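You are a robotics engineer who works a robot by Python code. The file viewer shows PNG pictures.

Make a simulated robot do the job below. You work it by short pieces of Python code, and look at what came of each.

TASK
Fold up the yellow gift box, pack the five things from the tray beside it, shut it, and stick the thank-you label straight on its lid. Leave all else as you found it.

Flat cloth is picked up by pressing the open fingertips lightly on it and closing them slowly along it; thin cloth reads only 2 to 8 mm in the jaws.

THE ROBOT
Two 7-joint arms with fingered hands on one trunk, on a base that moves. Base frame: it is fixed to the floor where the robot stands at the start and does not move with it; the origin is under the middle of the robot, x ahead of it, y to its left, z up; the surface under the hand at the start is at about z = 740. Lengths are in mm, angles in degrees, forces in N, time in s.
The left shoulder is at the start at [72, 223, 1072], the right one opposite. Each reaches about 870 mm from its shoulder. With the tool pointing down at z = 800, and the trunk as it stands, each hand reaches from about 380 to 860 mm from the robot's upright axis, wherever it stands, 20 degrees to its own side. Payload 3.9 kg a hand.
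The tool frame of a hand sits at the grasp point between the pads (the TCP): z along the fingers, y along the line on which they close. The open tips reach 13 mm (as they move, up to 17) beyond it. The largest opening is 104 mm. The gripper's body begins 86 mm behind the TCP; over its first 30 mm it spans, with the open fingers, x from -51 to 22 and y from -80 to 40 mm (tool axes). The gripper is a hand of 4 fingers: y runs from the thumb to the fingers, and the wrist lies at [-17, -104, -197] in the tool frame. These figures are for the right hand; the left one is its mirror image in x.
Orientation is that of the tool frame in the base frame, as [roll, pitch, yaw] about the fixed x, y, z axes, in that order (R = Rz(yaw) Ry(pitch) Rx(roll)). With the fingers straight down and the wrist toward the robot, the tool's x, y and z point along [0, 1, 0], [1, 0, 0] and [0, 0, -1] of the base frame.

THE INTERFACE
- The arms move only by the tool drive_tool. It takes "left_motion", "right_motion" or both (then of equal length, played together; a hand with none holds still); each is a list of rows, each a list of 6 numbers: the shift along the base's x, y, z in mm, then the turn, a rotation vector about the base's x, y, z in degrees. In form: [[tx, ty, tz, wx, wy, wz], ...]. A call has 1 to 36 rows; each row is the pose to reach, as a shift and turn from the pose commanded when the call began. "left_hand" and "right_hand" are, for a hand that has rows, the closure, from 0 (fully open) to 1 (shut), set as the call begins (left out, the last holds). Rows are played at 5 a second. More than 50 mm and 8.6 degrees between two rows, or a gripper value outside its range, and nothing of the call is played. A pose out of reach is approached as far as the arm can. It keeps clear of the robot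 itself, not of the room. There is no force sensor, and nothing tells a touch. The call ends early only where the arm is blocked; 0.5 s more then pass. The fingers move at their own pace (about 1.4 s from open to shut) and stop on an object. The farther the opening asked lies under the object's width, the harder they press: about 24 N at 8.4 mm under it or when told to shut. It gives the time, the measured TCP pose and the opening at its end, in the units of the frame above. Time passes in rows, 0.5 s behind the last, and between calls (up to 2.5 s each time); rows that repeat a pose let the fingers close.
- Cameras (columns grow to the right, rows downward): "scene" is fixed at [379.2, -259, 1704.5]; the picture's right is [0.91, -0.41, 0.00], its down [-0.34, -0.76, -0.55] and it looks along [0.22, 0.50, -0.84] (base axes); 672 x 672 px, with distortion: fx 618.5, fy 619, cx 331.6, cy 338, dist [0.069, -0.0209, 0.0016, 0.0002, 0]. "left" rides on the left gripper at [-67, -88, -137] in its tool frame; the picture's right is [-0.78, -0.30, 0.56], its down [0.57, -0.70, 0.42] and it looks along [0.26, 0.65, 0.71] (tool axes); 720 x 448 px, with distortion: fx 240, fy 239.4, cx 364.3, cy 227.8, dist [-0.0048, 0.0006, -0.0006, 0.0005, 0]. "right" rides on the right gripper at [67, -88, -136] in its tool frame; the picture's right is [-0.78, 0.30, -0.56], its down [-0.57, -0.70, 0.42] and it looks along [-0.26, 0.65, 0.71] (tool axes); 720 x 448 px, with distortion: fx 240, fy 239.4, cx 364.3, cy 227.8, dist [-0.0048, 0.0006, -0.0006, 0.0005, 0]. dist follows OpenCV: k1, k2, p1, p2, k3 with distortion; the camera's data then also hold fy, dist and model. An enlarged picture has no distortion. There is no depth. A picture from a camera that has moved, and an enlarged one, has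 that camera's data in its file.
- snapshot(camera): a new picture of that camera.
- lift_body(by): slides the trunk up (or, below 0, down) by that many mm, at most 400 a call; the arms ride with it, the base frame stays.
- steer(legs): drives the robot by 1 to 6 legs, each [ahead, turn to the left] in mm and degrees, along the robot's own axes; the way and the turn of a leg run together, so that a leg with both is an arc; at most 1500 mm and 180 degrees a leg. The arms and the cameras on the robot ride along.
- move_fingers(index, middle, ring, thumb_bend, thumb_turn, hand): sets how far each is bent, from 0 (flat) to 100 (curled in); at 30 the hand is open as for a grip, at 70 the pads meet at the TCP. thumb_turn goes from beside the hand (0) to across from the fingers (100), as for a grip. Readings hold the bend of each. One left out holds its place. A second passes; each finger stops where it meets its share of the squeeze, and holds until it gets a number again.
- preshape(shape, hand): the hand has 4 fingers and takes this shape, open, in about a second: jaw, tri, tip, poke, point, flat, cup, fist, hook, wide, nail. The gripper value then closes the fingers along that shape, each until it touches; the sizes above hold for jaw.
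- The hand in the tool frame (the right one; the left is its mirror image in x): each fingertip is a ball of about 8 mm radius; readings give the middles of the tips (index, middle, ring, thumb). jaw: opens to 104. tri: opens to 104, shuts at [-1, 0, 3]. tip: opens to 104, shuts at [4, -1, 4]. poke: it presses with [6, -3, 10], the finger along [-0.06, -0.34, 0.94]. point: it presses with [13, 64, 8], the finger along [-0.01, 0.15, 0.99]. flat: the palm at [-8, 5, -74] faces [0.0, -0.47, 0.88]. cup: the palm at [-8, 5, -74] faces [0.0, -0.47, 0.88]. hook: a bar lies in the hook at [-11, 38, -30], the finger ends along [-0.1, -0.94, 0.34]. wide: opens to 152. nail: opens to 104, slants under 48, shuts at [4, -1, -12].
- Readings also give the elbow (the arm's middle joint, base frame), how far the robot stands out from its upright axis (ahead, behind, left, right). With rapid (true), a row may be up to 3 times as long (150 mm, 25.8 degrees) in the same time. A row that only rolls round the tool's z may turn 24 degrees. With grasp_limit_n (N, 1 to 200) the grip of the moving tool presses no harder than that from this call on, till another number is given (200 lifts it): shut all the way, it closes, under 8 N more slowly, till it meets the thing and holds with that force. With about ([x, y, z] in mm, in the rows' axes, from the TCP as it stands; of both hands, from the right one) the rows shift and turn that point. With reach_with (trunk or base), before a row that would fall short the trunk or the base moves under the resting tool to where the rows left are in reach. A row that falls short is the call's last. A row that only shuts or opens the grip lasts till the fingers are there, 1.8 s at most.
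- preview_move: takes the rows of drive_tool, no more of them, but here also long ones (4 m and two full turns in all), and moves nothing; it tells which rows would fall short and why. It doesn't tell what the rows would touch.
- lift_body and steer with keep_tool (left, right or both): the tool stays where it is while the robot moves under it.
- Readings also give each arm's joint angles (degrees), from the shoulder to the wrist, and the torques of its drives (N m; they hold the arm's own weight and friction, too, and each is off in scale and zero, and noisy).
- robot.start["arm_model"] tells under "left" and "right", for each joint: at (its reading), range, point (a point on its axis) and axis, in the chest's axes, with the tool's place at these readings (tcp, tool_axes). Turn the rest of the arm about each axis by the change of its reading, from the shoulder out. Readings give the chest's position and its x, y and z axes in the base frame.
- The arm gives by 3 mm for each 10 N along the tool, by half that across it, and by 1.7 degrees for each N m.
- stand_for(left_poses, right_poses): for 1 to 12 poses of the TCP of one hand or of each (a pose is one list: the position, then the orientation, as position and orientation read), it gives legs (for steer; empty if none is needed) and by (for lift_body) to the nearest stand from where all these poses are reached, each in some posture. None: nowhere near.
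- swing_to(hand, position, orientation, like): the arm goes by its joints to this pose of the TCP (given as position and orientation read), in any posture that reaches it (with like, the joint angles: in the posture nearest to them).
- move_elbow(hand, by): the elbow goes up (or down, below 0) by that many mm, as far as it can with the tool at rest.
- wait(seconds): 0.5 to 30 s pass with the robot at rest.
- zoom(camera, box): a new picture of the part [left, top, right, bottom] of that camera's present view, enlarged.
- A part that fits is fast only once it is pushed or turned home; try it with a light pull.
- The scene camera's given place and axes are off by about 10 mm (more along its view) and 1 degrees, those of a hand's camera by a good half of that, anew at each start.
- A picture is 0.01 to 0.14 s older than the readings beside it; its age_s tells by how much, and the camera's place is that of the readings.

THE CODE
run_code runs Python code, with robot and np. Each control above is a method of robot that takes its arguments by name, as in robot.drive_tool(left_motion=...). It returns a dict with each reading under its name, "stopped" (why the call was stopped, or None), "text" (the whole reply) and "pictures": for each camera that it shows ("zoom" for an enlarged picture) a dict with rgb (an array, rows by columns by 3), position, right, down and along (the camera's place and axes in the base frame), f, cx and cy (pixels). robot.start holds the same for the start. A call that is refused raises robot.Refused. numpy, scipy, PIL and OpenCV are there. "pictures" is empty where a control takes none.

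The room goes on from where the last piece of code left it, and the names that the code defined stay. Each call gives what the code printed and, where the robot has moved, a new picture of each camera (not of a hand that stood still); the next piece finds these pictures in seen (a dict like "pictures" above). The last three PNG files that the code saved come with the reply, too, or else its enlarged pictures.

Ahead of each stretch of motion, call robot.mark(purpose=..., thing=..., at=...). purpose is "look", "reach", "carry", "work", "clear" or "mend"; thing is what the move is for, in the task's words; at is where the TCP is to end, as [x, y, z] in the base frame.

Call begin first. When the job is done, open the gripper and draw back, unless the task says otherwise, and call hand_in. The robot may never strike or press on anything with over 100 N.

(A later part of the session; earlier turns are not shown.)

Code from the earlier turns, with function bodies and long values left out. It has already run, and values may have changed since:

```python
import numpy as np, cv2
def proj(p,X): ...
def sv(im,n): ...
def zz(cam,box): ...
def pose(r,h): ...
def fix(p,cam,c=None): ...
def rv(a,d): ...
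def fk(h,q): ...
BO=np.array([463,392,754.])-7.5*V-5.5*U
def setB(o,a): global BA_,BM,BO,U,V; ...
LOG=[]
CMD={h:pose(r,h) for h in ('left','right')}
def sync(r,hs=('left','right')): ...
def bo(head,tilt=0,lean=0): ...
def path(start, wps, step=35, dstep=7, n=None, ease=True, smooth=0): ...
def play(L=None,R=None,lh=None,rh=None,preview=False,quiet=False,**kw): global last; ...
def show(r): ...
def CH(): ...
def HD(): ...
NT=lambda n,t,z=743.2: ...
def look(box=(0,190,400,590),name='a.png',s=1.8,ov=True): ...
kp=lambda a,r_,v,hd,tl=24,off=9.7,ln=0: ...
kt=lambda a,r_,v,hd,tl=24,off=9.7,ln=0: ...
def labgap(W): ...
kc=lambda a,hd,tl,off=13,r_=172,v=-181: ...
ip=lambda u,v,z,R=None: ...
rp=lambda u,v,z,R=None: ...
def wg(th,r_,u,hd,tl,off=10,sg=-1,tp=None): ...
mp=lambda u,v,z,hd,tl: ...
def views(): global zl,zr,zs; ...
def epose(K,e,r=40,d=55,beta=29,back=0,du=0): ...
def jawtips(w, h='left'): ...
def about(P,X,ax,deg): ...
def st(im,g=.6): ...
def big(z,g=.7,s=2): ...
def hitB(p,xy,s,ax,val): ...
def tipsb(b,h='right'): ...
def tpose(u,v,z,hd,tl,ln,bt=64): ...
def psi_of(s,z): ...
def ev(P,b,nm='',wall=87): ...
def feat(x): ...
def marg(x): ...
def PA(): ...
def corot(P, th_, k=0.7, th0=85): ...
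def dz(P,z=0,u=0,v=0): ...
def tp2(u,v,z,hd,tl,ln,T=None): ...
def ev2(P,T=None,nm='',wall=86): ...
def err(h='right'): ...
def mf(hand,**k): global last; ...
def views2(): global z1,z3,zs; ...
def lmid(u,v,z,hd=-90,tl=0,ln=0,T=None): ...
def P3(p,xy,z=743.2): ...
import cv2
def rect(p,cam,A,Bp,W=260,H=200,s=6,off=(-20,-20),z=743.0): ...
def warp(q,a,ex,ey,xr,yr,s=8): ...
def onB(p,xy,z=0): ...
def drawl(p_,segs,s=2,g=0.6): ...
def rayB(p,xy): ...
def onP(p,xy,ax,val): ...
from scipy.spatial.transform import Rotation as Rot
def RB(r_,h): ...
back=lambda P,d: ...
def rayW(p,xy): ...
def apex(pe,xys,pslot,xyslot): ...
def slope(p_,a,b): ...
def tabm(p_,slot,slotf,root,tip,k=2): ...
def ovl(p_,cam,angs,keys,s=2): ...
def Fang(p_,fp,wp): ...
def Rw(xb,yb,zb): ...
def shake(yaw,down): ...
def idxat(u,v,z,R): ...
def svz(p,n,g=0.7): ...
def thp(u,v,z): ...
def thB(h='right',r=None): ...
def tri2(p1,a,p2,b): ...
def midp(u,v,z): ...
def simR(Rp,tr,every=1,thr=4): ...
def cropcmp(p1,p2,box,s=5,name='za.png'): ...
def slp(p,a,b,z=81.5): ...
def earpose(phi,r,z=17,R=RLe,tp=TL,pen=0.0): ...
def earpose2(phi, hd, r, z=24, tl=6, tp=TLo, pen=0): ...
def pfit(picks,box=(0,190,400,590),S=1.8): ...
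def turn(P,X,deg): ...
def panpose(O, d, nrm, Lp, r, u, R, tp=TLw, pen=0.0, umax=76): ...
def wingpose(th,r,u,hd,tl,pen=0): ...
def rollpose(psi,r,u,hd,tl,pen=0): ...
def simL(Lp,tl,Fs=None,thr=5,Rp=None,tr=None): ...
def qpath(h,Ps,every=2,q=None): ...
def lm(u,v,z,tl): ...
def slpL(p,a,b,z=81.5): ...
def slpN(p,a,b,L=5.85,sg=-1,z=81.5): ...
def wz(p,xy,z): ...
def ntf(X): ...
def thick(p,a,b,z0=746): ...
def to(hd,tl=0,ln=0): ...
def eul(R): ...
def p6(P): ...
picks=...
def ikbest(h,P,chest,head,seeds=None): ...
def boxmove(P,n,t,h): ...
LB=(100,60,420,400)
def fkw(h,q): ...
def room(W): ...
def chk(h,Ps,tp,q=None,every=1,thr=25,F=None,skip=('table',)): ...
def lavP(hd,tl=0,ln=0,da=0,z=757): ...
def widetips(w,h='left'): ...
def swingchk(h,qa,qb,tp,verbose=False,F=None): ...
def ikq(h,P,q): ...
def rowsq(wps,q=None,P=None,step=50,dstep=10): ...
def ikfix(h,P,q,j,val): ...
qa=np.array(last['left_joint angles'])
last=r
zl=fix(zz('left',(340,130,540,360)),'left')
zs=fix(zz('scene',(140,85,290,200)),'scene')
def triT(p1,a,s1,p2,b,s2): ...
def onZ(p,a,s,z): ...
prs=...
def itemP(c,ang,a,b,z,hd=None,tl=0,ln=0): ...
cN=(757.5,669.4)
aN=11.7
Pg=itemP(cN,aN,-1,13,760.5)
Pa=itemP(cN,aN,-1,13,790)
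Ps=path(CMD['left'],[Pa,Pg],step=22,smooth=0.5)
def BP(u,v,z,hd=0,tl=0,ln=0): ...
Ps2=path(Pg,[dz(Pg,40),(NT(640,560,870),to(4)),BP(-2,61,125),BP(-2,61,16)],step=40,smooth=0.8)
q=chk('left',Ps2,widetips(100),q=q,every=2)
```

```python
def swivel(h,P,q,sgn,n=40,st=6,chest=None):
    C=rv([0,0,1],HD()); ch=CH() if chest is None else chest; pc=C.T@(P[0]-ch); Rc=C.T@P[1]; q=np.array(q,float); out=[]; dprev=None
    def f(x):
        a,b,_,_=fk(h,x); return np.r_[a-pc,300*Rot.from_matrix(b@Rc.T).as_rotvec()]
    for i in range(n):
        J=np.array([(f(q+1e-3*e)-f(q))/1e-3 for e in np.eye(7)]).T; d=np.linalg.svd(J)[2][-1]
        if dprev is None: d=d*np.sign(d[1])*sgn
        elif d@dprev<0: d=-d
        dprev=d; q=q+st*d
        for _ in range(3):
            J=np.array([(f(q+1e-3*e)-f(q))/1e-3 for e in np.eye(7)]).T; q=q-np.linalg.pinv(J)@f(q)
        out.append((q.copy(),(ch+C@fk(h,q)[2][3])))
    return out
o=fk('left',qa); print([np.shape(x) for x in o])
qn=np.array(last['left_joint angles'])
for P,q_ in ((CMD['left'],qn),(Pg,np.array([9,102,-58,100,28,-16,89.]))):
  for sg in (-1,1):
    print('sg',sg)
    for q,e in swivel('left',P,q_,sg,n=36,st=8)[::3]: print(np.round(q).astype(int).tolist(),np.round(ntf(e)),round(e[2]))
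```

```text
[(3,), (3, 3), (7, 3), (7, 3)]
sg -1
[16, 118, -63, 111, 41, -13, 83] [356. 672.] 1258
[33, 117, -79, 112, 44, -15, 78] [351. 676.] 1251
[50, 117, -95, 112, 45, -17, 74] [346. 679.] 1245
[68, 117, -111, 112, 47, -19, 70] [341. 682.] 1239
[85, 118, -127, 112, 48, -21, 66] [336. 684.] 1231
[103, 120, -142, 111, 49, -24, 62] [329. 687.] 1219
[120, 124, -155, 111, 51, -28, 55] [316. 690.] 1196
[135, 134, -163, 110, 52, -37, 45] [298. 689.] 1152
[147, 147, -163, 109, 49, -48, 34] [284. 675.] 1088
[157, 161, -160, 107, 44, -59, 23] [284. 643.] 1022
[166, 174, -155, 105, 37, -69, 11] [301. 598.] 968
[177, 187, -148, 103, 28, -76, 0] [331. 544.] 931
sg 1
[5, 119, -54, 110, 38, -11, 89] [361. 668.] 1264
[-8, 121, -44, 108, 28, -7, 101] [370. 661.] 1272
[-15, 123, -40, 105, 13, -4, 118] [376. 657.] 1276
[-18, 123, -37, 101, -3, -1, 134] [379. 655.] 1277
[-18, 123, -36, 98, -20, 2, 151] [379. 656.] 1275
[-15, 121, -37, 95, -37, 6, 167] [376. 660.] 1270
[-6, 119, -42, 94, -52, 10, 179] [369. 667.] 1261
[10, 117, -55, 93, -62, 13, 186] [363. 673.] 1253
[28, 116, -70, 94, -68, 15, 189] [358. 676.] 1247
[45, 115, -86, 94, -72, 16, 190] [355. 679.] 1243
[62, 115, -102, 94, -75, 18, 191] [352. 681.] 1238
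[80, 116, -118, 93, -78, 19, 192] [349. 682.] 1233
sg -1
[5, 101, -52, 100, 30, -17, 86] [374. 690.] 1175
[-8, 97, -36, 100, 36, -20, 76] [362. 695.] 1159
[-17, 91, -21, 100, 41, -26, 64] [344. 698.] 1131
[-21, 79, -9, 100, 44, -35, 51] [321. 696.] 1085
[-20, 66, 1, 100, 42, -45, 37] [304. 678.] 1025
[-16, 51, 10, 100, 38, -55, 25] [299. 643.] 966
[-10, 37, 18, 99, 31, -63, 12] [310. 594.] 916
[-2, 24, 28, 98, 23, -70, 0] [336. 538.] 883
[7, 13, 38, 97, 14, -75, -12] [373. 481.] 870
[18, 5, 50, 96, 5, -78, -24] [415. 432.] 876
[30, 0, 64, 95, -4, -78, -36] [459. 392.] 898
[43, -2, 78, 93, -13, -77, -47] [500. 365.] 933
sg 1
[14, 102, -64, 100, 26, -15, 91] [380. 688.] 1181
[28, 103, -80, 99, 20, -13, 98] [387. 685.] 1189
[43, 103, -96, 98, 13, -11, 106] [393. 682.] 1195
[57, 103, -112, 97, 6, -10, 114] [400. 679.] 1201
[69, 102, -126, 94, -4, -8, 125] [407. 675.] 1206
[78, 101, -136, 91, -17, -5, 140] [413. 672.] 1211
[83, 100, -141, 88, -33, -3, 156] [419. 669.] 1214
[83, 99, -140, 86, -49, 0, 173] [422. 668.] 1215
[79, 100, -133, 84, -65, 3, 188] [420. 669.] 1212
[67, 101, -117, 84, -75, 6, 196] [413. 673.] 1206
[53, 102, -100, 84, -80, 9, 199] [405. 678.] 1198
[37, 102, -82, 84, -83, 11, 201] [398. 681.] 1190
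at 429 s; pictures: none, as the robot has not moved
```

```python
Pa=itemP(cN,aN,-1,13,782)
Ps=path(CMD['left'],[Pa],step=20)
q=chk('left',Ps,widetips(112),every=3)
for q_,e in swivel('left',Pa,q,-1,n=24,st=8)[::3]: print(np.round(q_).astype(int).tolist(),np.round(ntf(e)),round(e[2]))
r=play(L=Ps,lh=0.27,grasp_limit_n=8)
print(r['left_fingertips'])
```

```text
0 [11, 117, -59, 110, 38, -13, 86] e0 wallL 169(ringM) wallB 128(idxT) low 86(midT) []
3 [11, 107, -59, 104, 32, -16, 87] e0 wallL 169(elbow) wallB 116(idxT) low 38(midT) []
4 [11, 105, -59, 103, 31, -16, 87] e0 wallL 169(elbow) wallB 114(idxT) low 30(midT) []
[6, 105, -53, 103, 33, -17, 85] [373. 688.] 1195
[-9, 102, -36, 103, 37, -19, 79] [364. 691.] 1184
[-20, 97, -20, 103, 43, -24, 68] [350. 697.] 1162
[-24, 86, -8, 103, 46, -33, 55] [327. 700.] 1118
[-22, 72, 1, 103, 45, -43, 41] [306. 690.] 1057
[-18, 58, 9, 103, 41, -54, 29] [298. 662.] 993
[-12, 43, 17, 102, 35, -63, 17] [305. 618.] 937
[-5, 30, 25, 101, 27, -71, 5] [328. 563.] 896
t=430.3 stopped=None base=[129.0, 244.1, 3.2] chest=[127.9, 245.6, 1141.8]
 left B[139.43 386.46  38.7 ] w=109.4 bend=[29.0, 28.0, 28.0, 39.0, 98.0] q=[11, 105, -59, 103, 31, -16, 88] elbow=[192.1, 758.4, 1198.2]
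 right B[  -9.71 -425.76  170.3 ] w=0.0 bend=[71.0, 71.0, 71.0, 74.0, 100.0] q=[-17, 67, 5, 140, 62, -47, 6] elbow=[194.6, -243.4, 1033.2]
   left err [-1.45 -0.46 -0.1 ] [-0.2  -0.04  0.1 ] tips [[203.4, 386.4, 37.3], [198.3, 409.9, 37.7], [193.6, 433.4, 39.4], [76.7, 373.0, 39.8]]
   right err [ 0.   0.  -0.1] [0. 0. 0.] tips [[-8.2, -418.4, 166.4], [-1.8, -433.4, 167.8], [5.6, -451.9, 171.4], [-10.2, -428.1, 169.4]]
[[-13.1, 62.6, 1.4], [10.9, 62.4, 1.0], [34.9, 62.6, -0.8], [-0.3, -64.2, -1.1]]
at 430 s; pictures: scene, left
```

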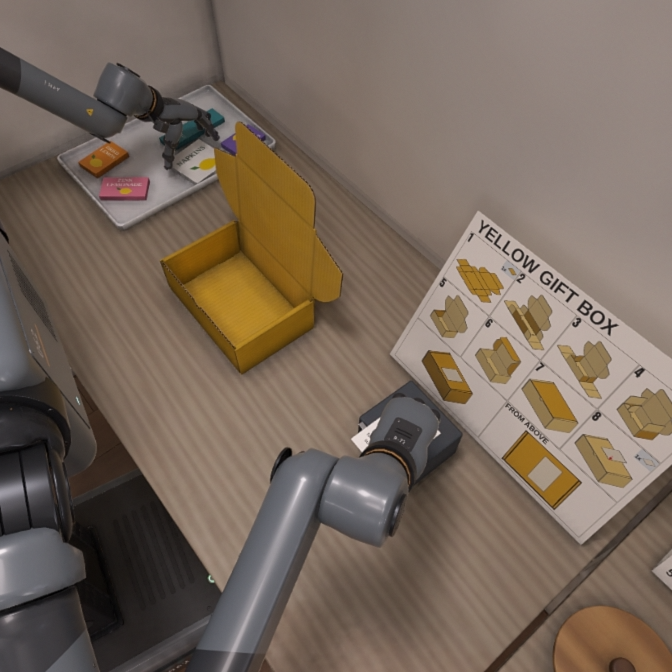

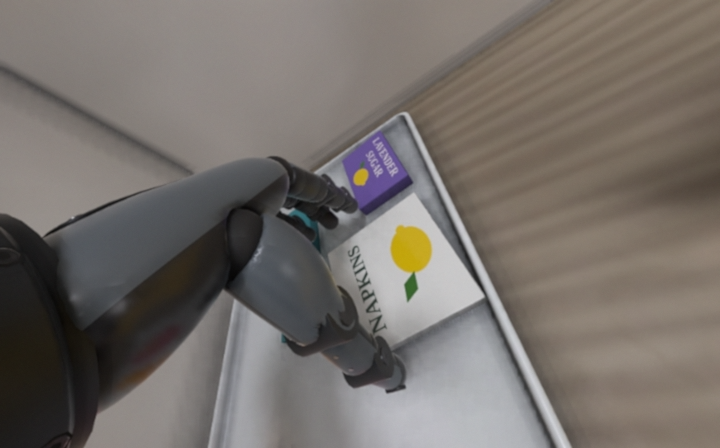

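```python
r=robot.move_elbow(hand='left',by=-230); last=r; LOG.append(r); show(r)
zl2=fix(zz('left',(300,110,520,400)),'left'); sv(cv2.resize(zl2['rgb'],None,fx=2.4,fy=2.4,interpolation=cv2.INTER_CUBIC),'a.png')
```

```text
t=432.5 stopped=None base=[129.0, 244.1, 3.2] chest=[128.0, 245.4, 1142.2]
 left B[139.75 386.07  39.1 ] w=109.4 bend=[29.0, 28.0, 28.0, 39.0, 98.0] q=[-16, 51, 12, 102, 39, -58, 24] elbow=[128.6, 701.3, 970.0]
 right B[  -9.54 -425.91  170.4 ] w=0.0 bend=[71.0, 71.0, 71.0, 74.0, 100.0] q=[-17, 68, 5, 140, 62, -47, 6] elbow=[197.0, -243.8, 1033.5]
   left err [-1.14 -0.85  0.3 ] [-0.39 -0.08  0.1 ] tips [[203.7, 386.0, 37.8], [198.6, 409.5, 38.0], [193.9, 433.0, 39.7], [77.0, 372.7, 40.2]]
   right err [ 0.17 -0.15  0.  ] [0. 0. 0.] tips [[-8.0, -418.5, 166.5], [-1.6, -433.5, 167.9], [5.7, -452.0, 171.5], [-10.0, -428.3, 169.5]]
at 432 s; pictures: scene, a.png
```

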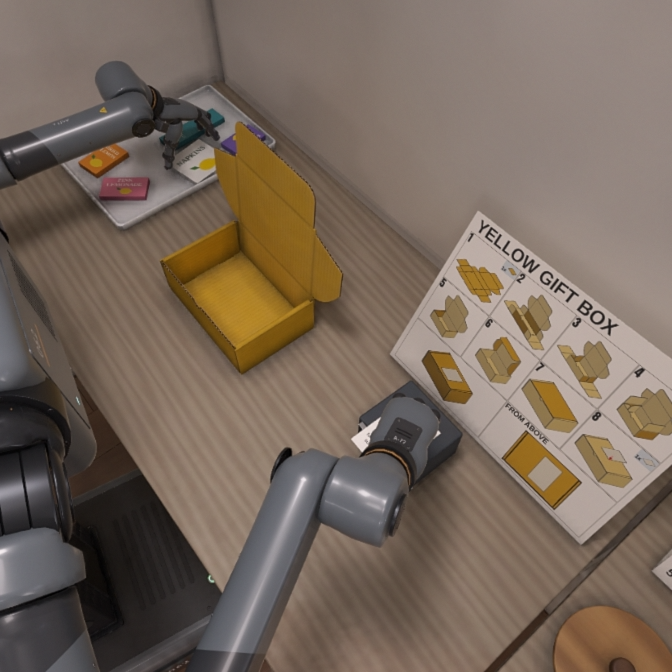

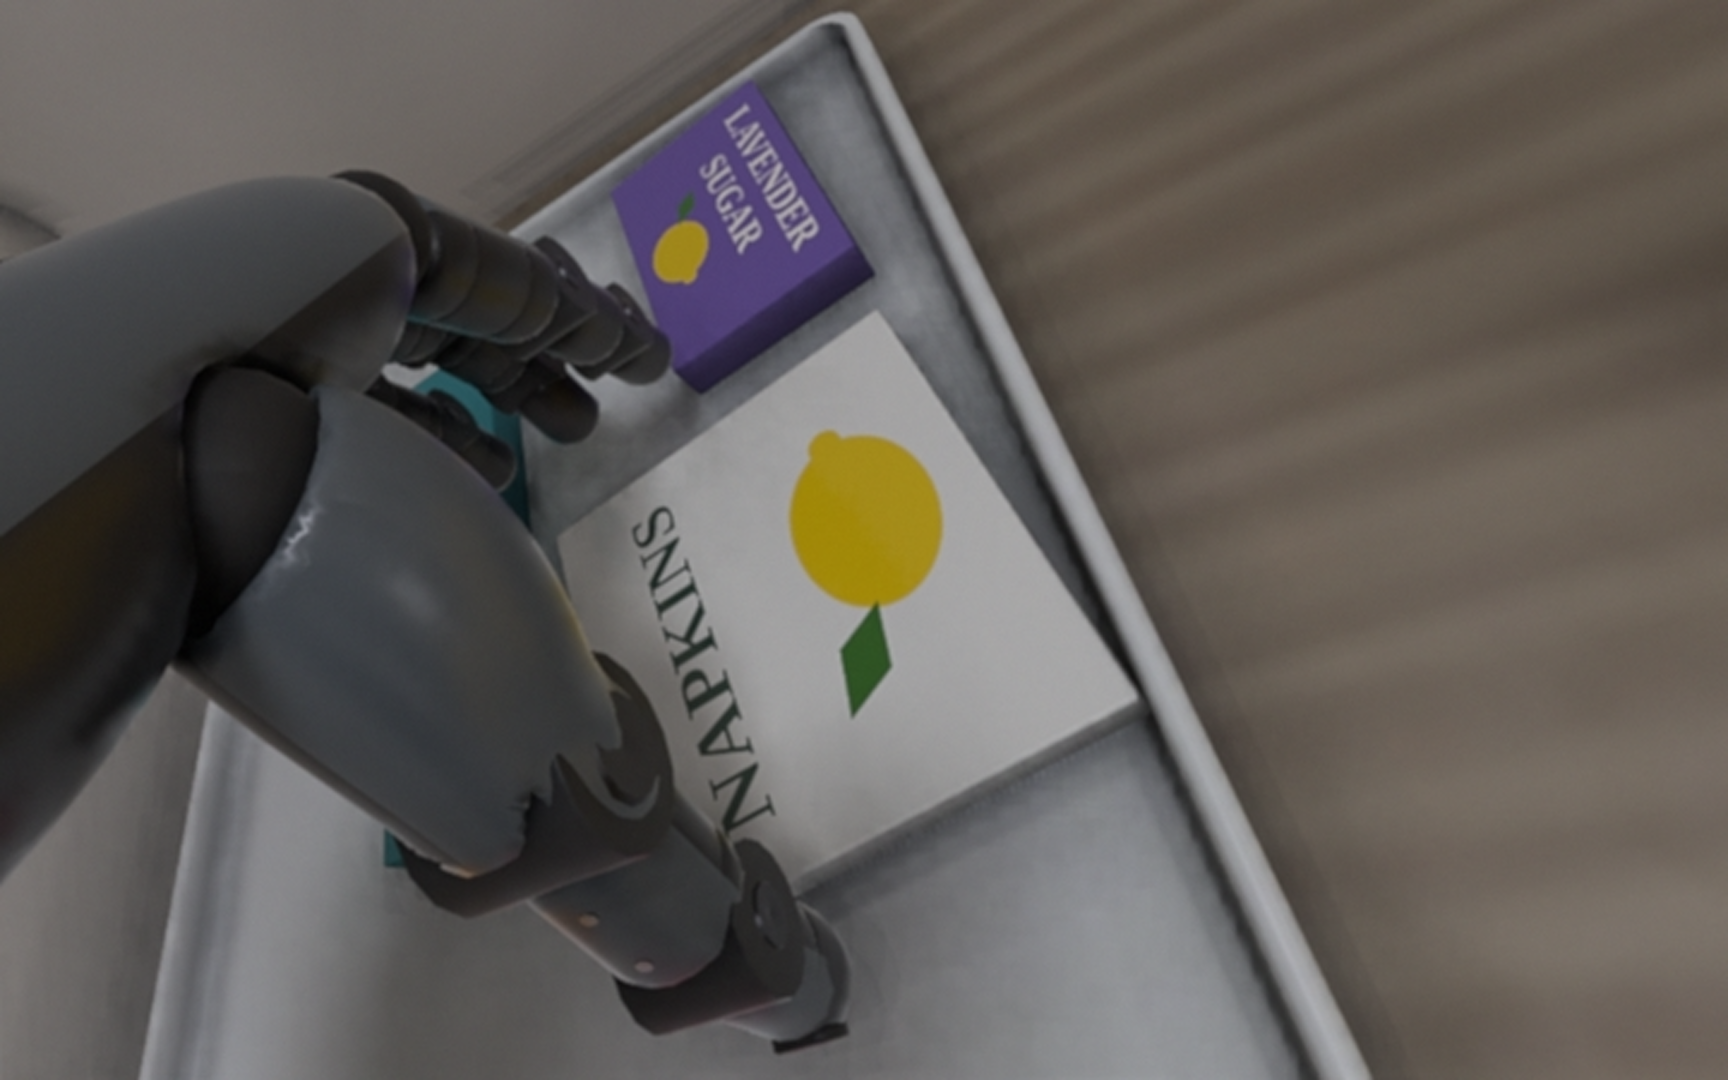

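```python
prs2={'nap FL':((528,601),(558,539)),'nap FR':((875,372),(877,310)),'nap NR':((1162,758),(1141,698)),'leaf':((874,779),(853,718)),'leaf0':((893,668),(877,601)),'lav FR':((716,110),(751,82)),'lav FL':((557,226),(611,191)),'lav NRbot':((861,327),(874,273)),'lav NLbot':((673,448),(700,392))}
for k,(a,b) in prs2.items(): print(k,triT(zl,a,2.4,zl2,b,2.4),onZ(zl2,b,2.4,760),onZ(zl,a,2.4,760))
print(triT(zl2,(853,718),2.4,zs,(398,814),1.8),triT(zl2,(877,601),2.4,zs,(481,803),1.8),triT(zl2,(558,539),2.4,zs,(472,574),1.8))
for i,tp_ in enumerate(last['left_fingertips']):
    W=pose(last,'left')[0]+pose(last,'left')[1]@np.array(tp_); print(np.round(proj(zl2,W)*2.4),np.round(ntf(W),1),round(W[2],1))
```

```text
nap FL (array([791.6, 723.3, 766.5]), np.float64(0.3)) [796.6 728.8] [795.4 727. ]
nap FR (array([805.2, 629.1, 772.8]), np.float64(0.5)) [816.2 632.2] [814.3 630.4]
nap NR (array([715.1, 610.6, 776. ]), np.float64(1.1)) [719.7 612.1] [718.6 611. ]
leaf (array([726.3, 655.5, 770.9]), np.float64(0.7)) [730.2 659.9] [729.2 658.2]
leaf0 (array([743.5, 645.2, 773.7]), np.float64(0.8)) [750.  649.7] [748.5 648. ]
lav FR (array([907. , 642.8, 769.4]), np.float64(2.0)) [920.8 646.7] [918.7 643.6]
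lav FL (array([898.2, 694.2, 770.5]), np.float64(0.4)) [913.8 701.4] [910.3 698.6]
lav NRbot (array([827.1, 629.8, 760. ]), np.float64(0.8)) [826.8 630.1] [827.4 629.5]
lav NLbot (array([818.4, 680.4, 760.7]), np.float64(0.0)) [819.  680.8] [818.9 680.6]
(array([730.2, 659.2, 761.6]), np.float64(1.1)) (array([750.1, 649.5, 761. ]), np.float64(1.0)) (array([798.2, 730.3, 759.6]), np.float64(2.3))
[[650. 359.]] [816.7 681. ] 781.0
[[574. 417.]] [811.6 704.5] 781.2
[[497. 470.]] [806.9 728. ] 782.9
[[797. 978.]] [690.  667.7] 783.4
at 432 s; pictures: none, as the robot has not moved
```

```python
cN=(758.2,670.4); aN=11.6
Pg=itemP(cN,aN,0,11.5,759)
r=play(L=path(CMD['left'],[Pg],step=10,n=4))
e=err('left'); print(e)
if e[0][2]<3:
    r=play(L=[Pg],lh=0.45,grasp_limit_n=8); print(r['left_fingertips'])
```

```text
t=433.6 stopped=None base=[129.0, 244.1, 3.2] chest=[127.8, 245.6, 1142.1]
 left B[142.76 386.13  15.2 ] w=109.4 bend=[29.0, 28.0, 28.0, 39.0, 98.0] q=[-15, 50, 10, 99, 38, -55, 24] elbow=[133.5, 695.9, 962.8]
 right B[  -9.73 -425.86  170.3 ] w=0.0 bend=[71.0, 71.0, 71.0, 74.0, 100.0] q=[-17, 67, 5, 139, 62, -47, 6] elbow=[197.0, -243.8, 1033.5]
   left err [-0.13 -0.53 -0.6 ] [-0.12  0.08 -0.2 ] tips [[206.7, 385.7, 13.7], [201.8, 409.1, 14.1], [197.2, 432.7, 15.8], [79.9, 373.2, 16.4]]
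   right err [-0.02 -0.1  -0.1 ] [ 0.09  0.04 -0.  ] tips [[-8.2, -418.5, 166.4], [-1.8, -433.5, 167.8], [5.5, -452.0, 171.3], [-10.2, -428.2, 169.4]]
(array([-0.13, -0.53, -0.6 ]), np.float64(0.24502017006510776))
t=434.6 stopped=None base=[129.0, 244.1, 3.2] chest=[126.6, 244.4, 1142.5]
 left B[142.47 386.62  17.  ] w=115.8 bend=[34.0, 34.0, 34.0, 6.0, 98.0] q=[-15, 50, 10, 99, 38, -55, 24] elbow=[132.3, 695.4, 962.5]
 right B[ -10.  -426.1  170.4] w=0.0 bend=[71.0, 71.0, 71.0, 74.0, 100.0] q=[-17, 67, 5, 139, 62, -47, 6] elbow=[197.0, -243.8, 1033.5]
   left err [-0.42 -0.05  1.2 ] [-0.12  0.08 -0.  ] tips [[198.1, 385.5, 13.0], [193.7, 408.8, 12.0], [188.4, 431.3, 16.4], [87.2, 376.1, 15.0]]
   right err [-0.29 -0.34  0.  ] [ 0.09  0.04 -0.  ] tips [[-8.5, -418.7, 166.5], [-2.1, -433.7, 167.9], [5.3, -452.2, 171.4], [-10.4, -428.5, 169.5]]
[[-12.3, 54.3, 3.9], [11.4, 54.6, 4.9], [34.5, 54.0, 0.4], [0.8, -56.3, 2.1]]
at 435 s; pictures: scene, left
```

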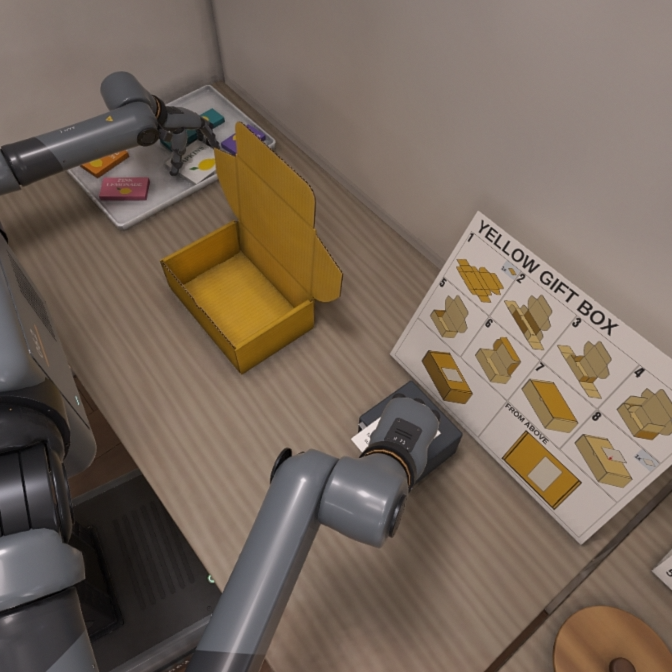

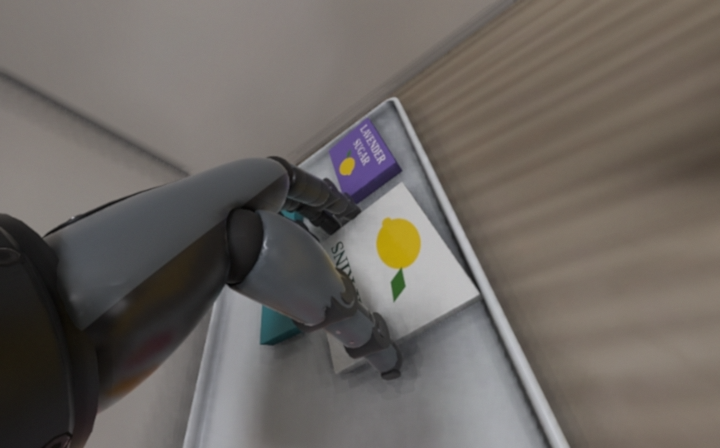

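```python
zl3=fix(zz('left',(310,290,450,400)),'left'); sv(cv2.resize((255*(zl3['rgb']/255.)**0.7).astype(np.uint8),None,fx=2,fy=2,interpolation=cv2.INTER_CUBIC),'a.png')
zs3=fix(zz('scene',(150,115,240,195)),'scene'); sv(cv2.resize((255*(zs3['rgb']/255.)**0.7).astype(np.uint8),None,fx=1.6,fy=1.6,interpolation=cv2.INTER_CUBIC),'b.png')
```

```text
at 435 s; pictures: a.png, b.png
```

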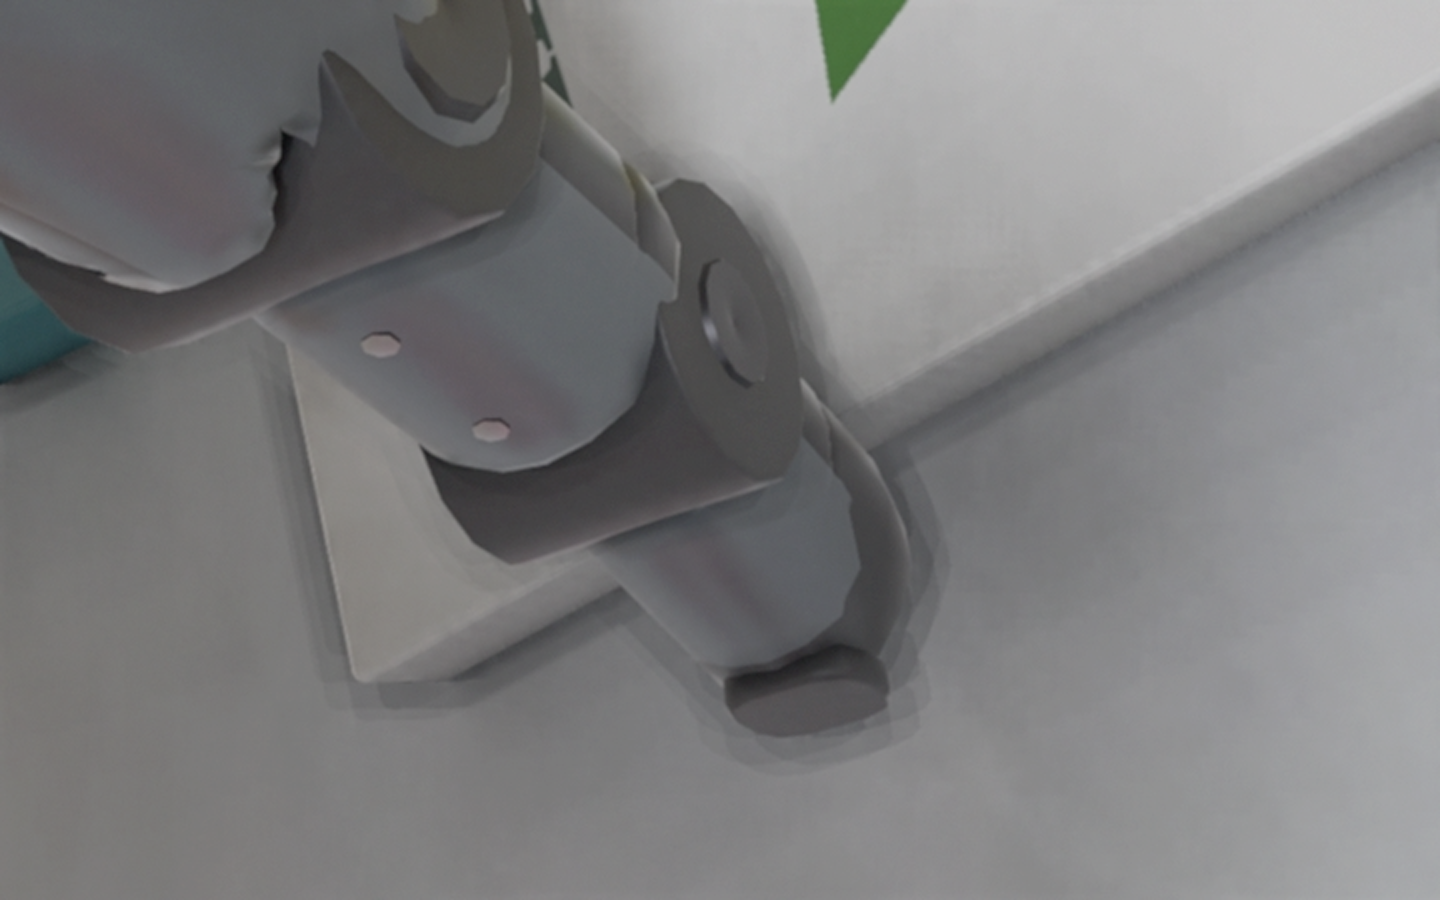

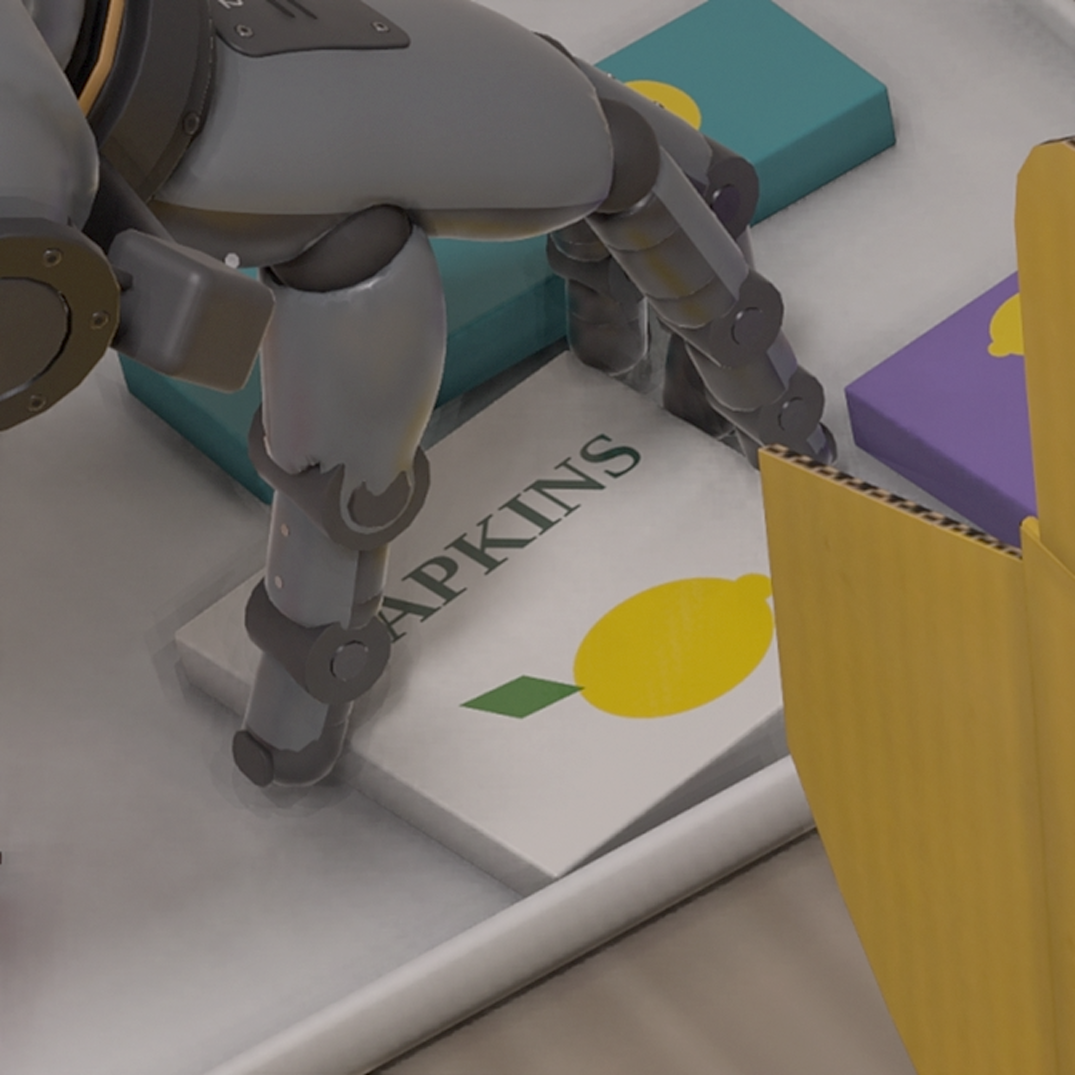

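```python
robot.mark(purpose='carry',thing='napkins into the gift box',at=[round(float(x),1) for x in BP(-2,58,14)[0]])
r=play(L=path(Pg,[dz(Pg,28)],step=8,n=5)); print(r['left_fingertips'])
zs3=fix(zz('scene',(140,100,250,200)),'scene'); sv(cv2.resize((255*(zs3['rgb']/255.)**0.7).astype(np.uint8),None,fx=1.6,fy=1.6,interpolation=cv2.INTER_CUBIC),'b.png')
```

```text
t=435.9 stopped=None base=[129.0, 244.1, 3.2] chest=[126.9, 244.8, 1142.4]
 left B[142.73 385.21  44.6 ] w=115.7 bend=[34.0, 34.0, 35.0, 6.0, 98.0] q=[-16, 52, 12, 102, 40, -58, 24] elbow=[130.2, 700.5, 972.8]
 right B[  -9.76 -425.96  170.4 ] w=0.0 bend=[71.0, 71.0, 71.0, 74.0, 100.0] q=[-17, 67, 5, 139, 62, -47, 6] elbow=[197.0, -243.8, 1033.5]
   left err [-0.16 -1.45  0.8 ] [-0.12  0.08 -0.1 ] tips [[198.4, 384.0, 40.6], [194.0, 407.3, 39.6], [188.8, 429.8, 44.0], [87.4, 374.8, 42.6]]
   right err [-0.05 -0.19  0.  ] [0. 0. 0.] tips [[-8.2, -418.6, 166.5], [-1.8, -433.6, 167.9], [5.5, -452.1, 171.5], [-10.2, -428.3, 169.5]]
[[-12.3, 54.3, 3.9], [11.4, 54.6, 4.9], [34.5, 54.0, 0.4], [0.8, -56.3, 2.1]]
at 436 s; pictures: scene, left, b.png
```

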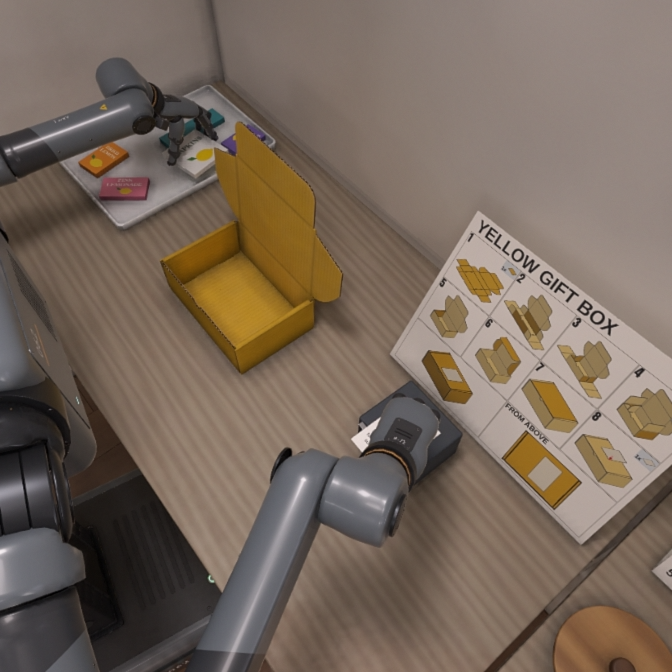

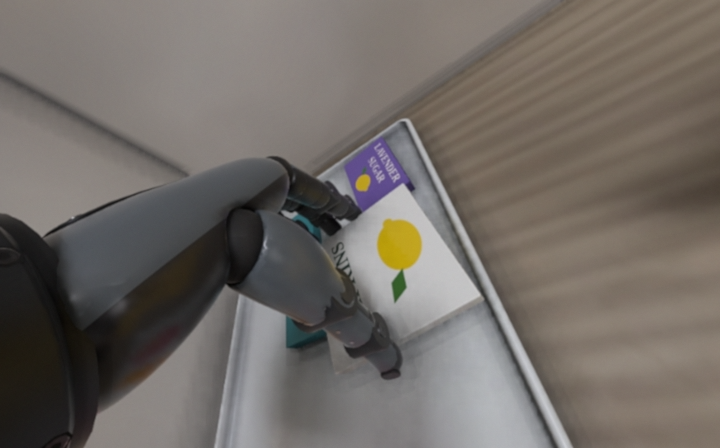

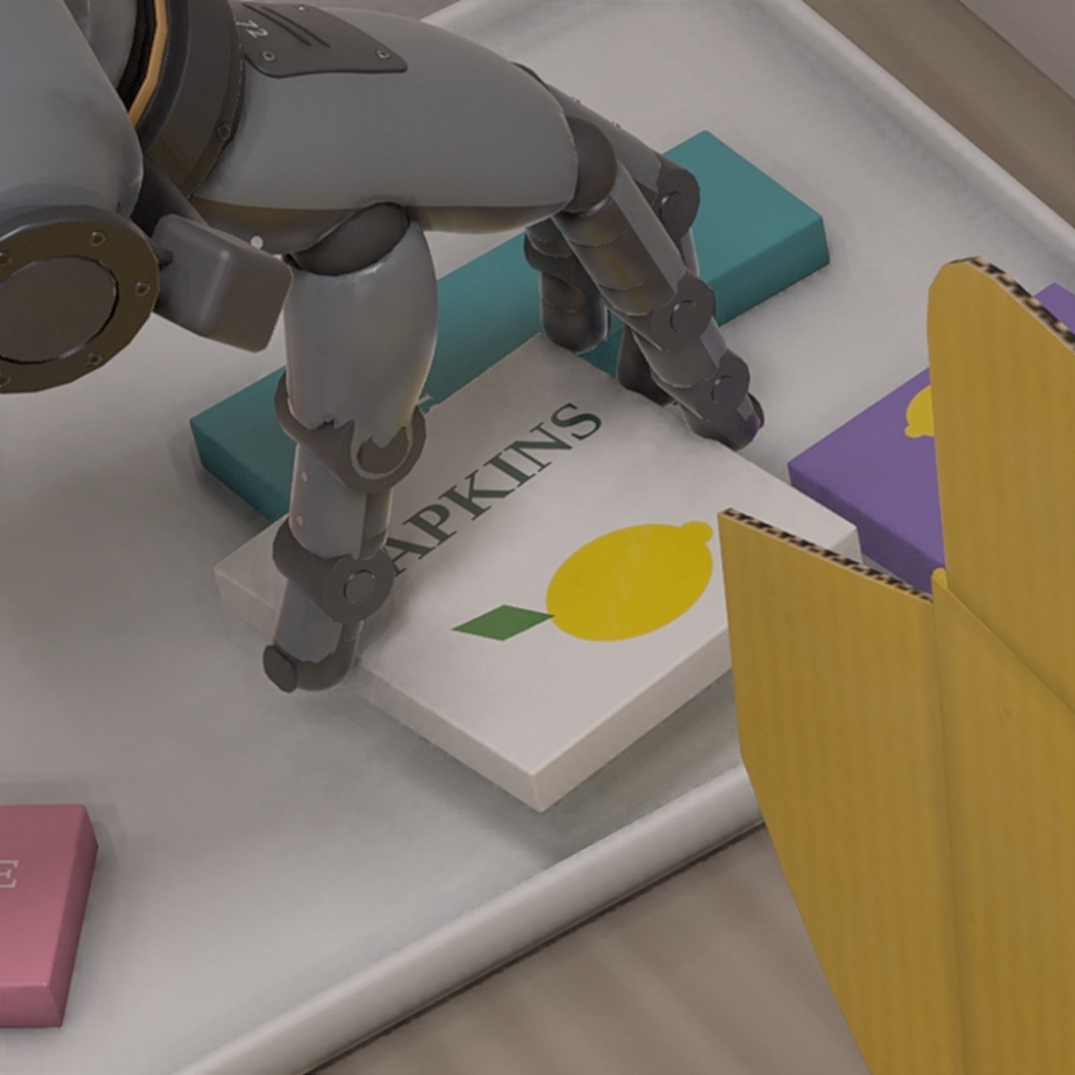

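```python
def reach(h,P,dzc=0,seeds=None,dch=None):
    ch=CH()+np.array([0,0,dzc])+(0 if dch is None else dch)
    q,e=ikbest(h,P,ch,HD(),seeds or [[-10,40,20,100,30,-60,15],[20,30,10,60,0,-85,80],[-30,50,20,135,40,-70,10]]); return np.round(q).astype(int).tolist(),round(e,1)
for d in (0,40,70):
    print('dz',d)
    for k in ('straws','lemon','pink','lav10'): print(' ',k,reach('left',picks[k],d))
    for nm,P in (('hiL',BP(-2,60,112)),('hiL0',BP(-2,0,112)),('loL',BP(-2,60,14)),('hiR',BP(0,-55,112)),('mid',(NT(600,450,860),to(3)))): print(' ',nm,reach('left',P,d))
```

```text
dz 0
  straws ([26, 39, 5, 52, -3, -86, 90], np.float64(0.0))
  lemon ([-8, 25, 30, 94, -11, -95, 81], np.float64(0.0))
  pink ([-27, 15, 24, 121, -1, -74, 44], np.float64(0.0))
  lav10 ([16, 41, 8, 71, 32, -58, 9], np.float64(0.0))
  hiL ([-20, -21, -17, 142, -28, -88, -2], np.float64(5.5))
  hiL0 ([-12, 13, -32, 142, -19, -96, 35], np.float64(0.0))
  loL ([-26, 21, -24, 135, -13, -72, 37], np.float64(0.0))
  hiR ([-3, 14, -40, 137, -21, -101, 45], np.float64(0.0))
  mid ([-8, -21, 9, 142, -16, -95, -13], np.float64(30.2))
dz 40
  straws ([27, 38, 2, 45, -2, -80, 93], np.float64(0.0))
  lemon ([-8, 24, 28, 89, -12, -90, 84], np.float64(0.0))
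  pink ([-26, 12, 23, 115, -4, -68, 45], np.float64(0.0))
  lav10 ([17, 38, 6, 64, 31, -52, 7], np.float64(0.0))
  hiL ([-24, 12, -21, 142, -14, -83, 26], np.float64(0.0))
  hiL0 ([-15, 20, -33, 139, -17, -89, 42], np.float64(0.0))
  loL ([-28, 17, -23, 128, -15, -65, 36], np.float64(0.0))
  hiR ([-9, 13, -40, 132, -23, -92, 45], np.float64(0.0))
  mid ([-19, -21, 5, 142, -12, -84, -12], np.float64(13.6))
dz 70
  straws ([29, 38, -2, 37, -1, -74, 96], np.float64(0.0))
  lemon ([-8, 24, 26, 85, -12, -85, 86], np.float64(0.0))
  pink ([-26, 11, 22, 111, -6, -63, 45], np.float64(0.0))
  lav10 ([18, 37, 5, 59, 31, -48, 5], np.float64(0.0))
  hiL ([-25, 23, -23, 139, -11, -77, 38], np.float64(0.0))
  hiL0 ([-18, 18, -33, 135, -19, -82, 42], np.float64(0.0))
  loL ([-29, 14, -23, 123, -17, -60, 35], np.float64(0.0))
  hiR ([-12, 13, -40, 129, -25, -86, 45], np.float64(0.0))
  mid ([-30, -5, -1, 142, -5, -76, 3], np.float64(0.1))
at 436 s; pictures: none, as the robot has not moved
```

```python
r=robot.lift_body(by=85); last=r; LOG.append(r); sync(r); show(r)
tpN=np.array(r['left_fingertips'])
Ph=BP(-2,59,108)
Ps=path(CMD['left'],[(NT(618,560,866),to(3)),BP(-2,150,118),Ph],step=36,smooth=0.9)
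chk('left',Ps,tpN,every=1,thr=25)
play(L=Ps,preview=True)
```

```text
t=437.5 stopped=None base=[129.0, 244.1, 3.2] chest=[126.5, 245.4, 1226.6]
 left B[142.95 386.08 128.  ] w=115.7 bend=[34.0, 34.0, 35.0, 6.0, 98.0] q=[-15, 52, 13, 102, 40, -58, 24] elbow=[131.6, 699.3, 1054.1]
 right B[ -10.1 -426.9  254.8] w=0.0 bend=[71.0, 71.0, 71.0, 74.0, 100.0] q=[-17, 67, 6, 139, 63, -47, 6] elbow=[194.5, -245.8, 1117.3]
   left err [0. 0. 0.] [0. 0. 0.] tips [[197.7, 384.5, 124.1], [194.3, 407.9, 123.2], [189.1, 430.5, 127.6], [87.6, 375.8, 125.8]]
   right err [0. 0. 0.] [0. 0. 0.] tips [[-8.6, -419.5, 250.9], [-2.2, -434.5, 252.3], [5.2, -453.0, 255.8], [-10.5, -429.3, 253.9]]
0 [-17, 51, 13, 105, 39, -58, 24] e0 wallL 189(ringM) wallB 129(midM) low 117(midT) []
1 [-21, 49, 14, 111, 37, -59, 25] e0 wallL 208(palm) wallB 149(midM) low 116(midT) []
2 [-26, 47, 14, 117, 35, -59, 26] e0 wallL 229(elbow) wallB 174(midM) low 116(midT) []
3 [-31, 45, 14, 123, 32, -59, 27] e0 wallL 235(elbow) wallB 199(midM) low 115(midT) []
4 [-36, 42, 13, 129, 29, -59, 27] e0 wallL 242(elbow) wallB 224(midM) low 114(midT) []
5 [-39, 40, 11, 134, 26, -59, 28] e0 wallL 250(elbow) wallB 245(midM) low 112(midT) []
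6 [-40, 39, 7, 137, 20, -60, 30] e0 wallL 258(elbow) wallB 255(midM) low 111(midT) []
7 [-38, 37, 1, 139, 14, -62, 33] e0 wallL 265(elbow) wallB 257(midM) low 110(midT) []
8 [-35, 36, -5, 140, 8, -65, 35] e0 wallL 274(elbow) wallB 259(midM) low 108(midT) [('dL/midM', 22.3), ('dL/midT', 22.3)]
9 [-32, 34, -11, 140, 2, -68, 38] e0 wallL 284(elbow) wallB 260(midM) low 106(midT) [('pL/idxT', 19.4), ('sL/idxT', 20.4), ('iL/idxT', 21.6), ('dL/midM', 21.9)]
10 [-29, 32, -18, 139, -4, -71, 41] e0 wallL 298(elbow) wallB 260(midM) low 102(midT) [('pL/midT', 15.1), ('iL/midT', 16.0), ('sL/midT', 18.2), ('pL/thT', 20.8)]
11 [-26, 29, -23, 138, -8, -73, 42] e0 wallL 310(elbow) wallB 260(midM) low 99(midT) [('pL/ringT', 17.4), ('iL/ringT', 18.1), ('sL/ringT', 21.4), ('lid/midM', 21.5)]
12 [-24, 28, -25, 137, -11, -74, 43] e0 wallL 317(elbow) wallB 260(midM) low 98(midT) [('lid/midM', 21.4), ('lid/midT', 21.4), ('pL/ringT', 22.6), ('iL/ringT', 22.7)]
every row is in reach
left fingertips at the last pose, as now bent (base frame): [[560.0, 496.0, 848.0], [555.0, 519.0, 848.0], [548.0, 541.0, 852.0], [449.0, 480.0, 850.0]]
at 437 s; pictures: scene, right, left
```

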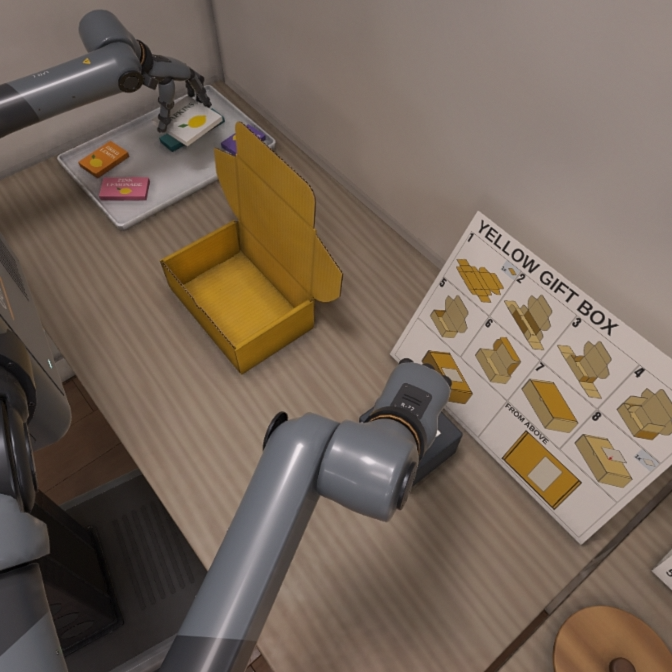

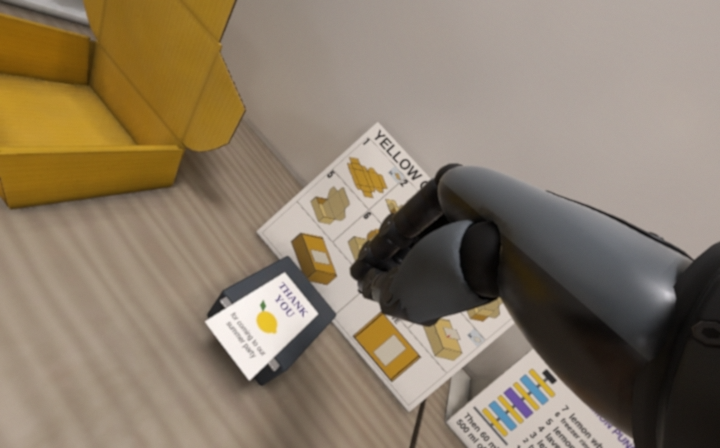

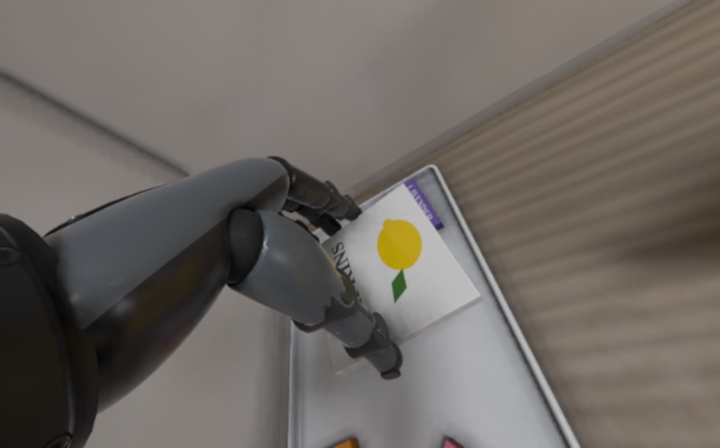

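```python
Pl=BP(-1,59,13.5)
Ps=path(CMD['left'],[(NT(618,560,866),to(3)),BP(-2,150,118),BP(-1,59,112)],step=36,smooth=0.9)
Ps+=path(Ps[-1],[Pl],step=24)
chk('left',Ps[-6:],tpN,every=1,thr=12,q=[-24,28,-25,137,-11,-74,43])
r=play(L=Ps)
z=look(box=LB)
```

```text
0 [-24, 28, -25, 136, -11, -73, 43] e0 wallL 319(elbow) wallB 259(midM) low 93(midT) []
1 [-25, 28, -26, 133, -12, -70, 44] e0 wallL 320(elbow) wallB 259(midM) low 75(midT) [('iL/ringT', 10.9), ('pL/ringT', 11.8)]
2 [-26, 27, -27, 130, -13, -66, 45] e0 wallL 322(elbow) wallB 259(midM) low 52(midT) [('iL/ringM', 9.2), ('iL/ringT', 9.2), ('pL/ringM', 10.2), ('pL/ringT', 10.8)]
3 [-26, 27, -27, 126, -15, -63, 46] e0 wallL 325(elbow) wallB 259(midM) low 30(midT) [('iL/ringM', 8.5), ('iL/ringT', 8.5), ('iL/ringP', 8.8), ('pL/ringP', 9.8)]
4 [-26, 26, -27, 123, -16, -60, 47] e0 wallL 327(elbow) wallB 259(midM) low 12(midT) [('iL/ringM', 8.0), ('iL/ringT', 8.0), ('iL/ringP', 8.3), ('pL/ringP', 9.5)]
5 [-26, 26, -28, 121, -16, -59, 48] e0 wallL 329(elbow) wallB 259(midM) low 3(midT) [('base/midT', 0.9), ('base/idxT', 1.8), ('base/thT', 3.6), ('base/ringT', 5.4)]
t=441.8 stopped=None base=[129.0, 244.1, 3.2] chest=[127.9, 244.7, 1226.9]
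 left B[-1.77 59.2  16.7 ] w=96.3 bend=[33.0, 34.0, 36.0, 32.0, 99.0] q=[-26, 27, -28, 121, -17, -59, 50] elbow=[66.9, 581.4, 984.0]
 right B[  -9.32 -426.69  255.8 ] w=0.0 bend=[71.0, 71.0, 71.0, 74.0, 100.0] q=[-17, 67, 6, 139, 63, -47, 6] elbow=[195.9, -245.1, 1119.7]
   left err [-0.77  0.2   3.2 ] [-0.1 -0.3  0.2] tips [[51.7, 47.1, 13.0], [52.5, 69.8, 13.1], [51.9, 93.3, 17.1], [-59.2, 60.2, 14.6]]
   right err [0.78 0.21 1.  ] [-0.09 -0.04  0.  ] tips [[-7.8, -419.3, 251.9], [-1.4, -434.3, 253.3], [5.9, -452.8, 256.9], [-9.8, -429.0, 254.9]]
at 442 s; pictures: scene, left, a.png
```

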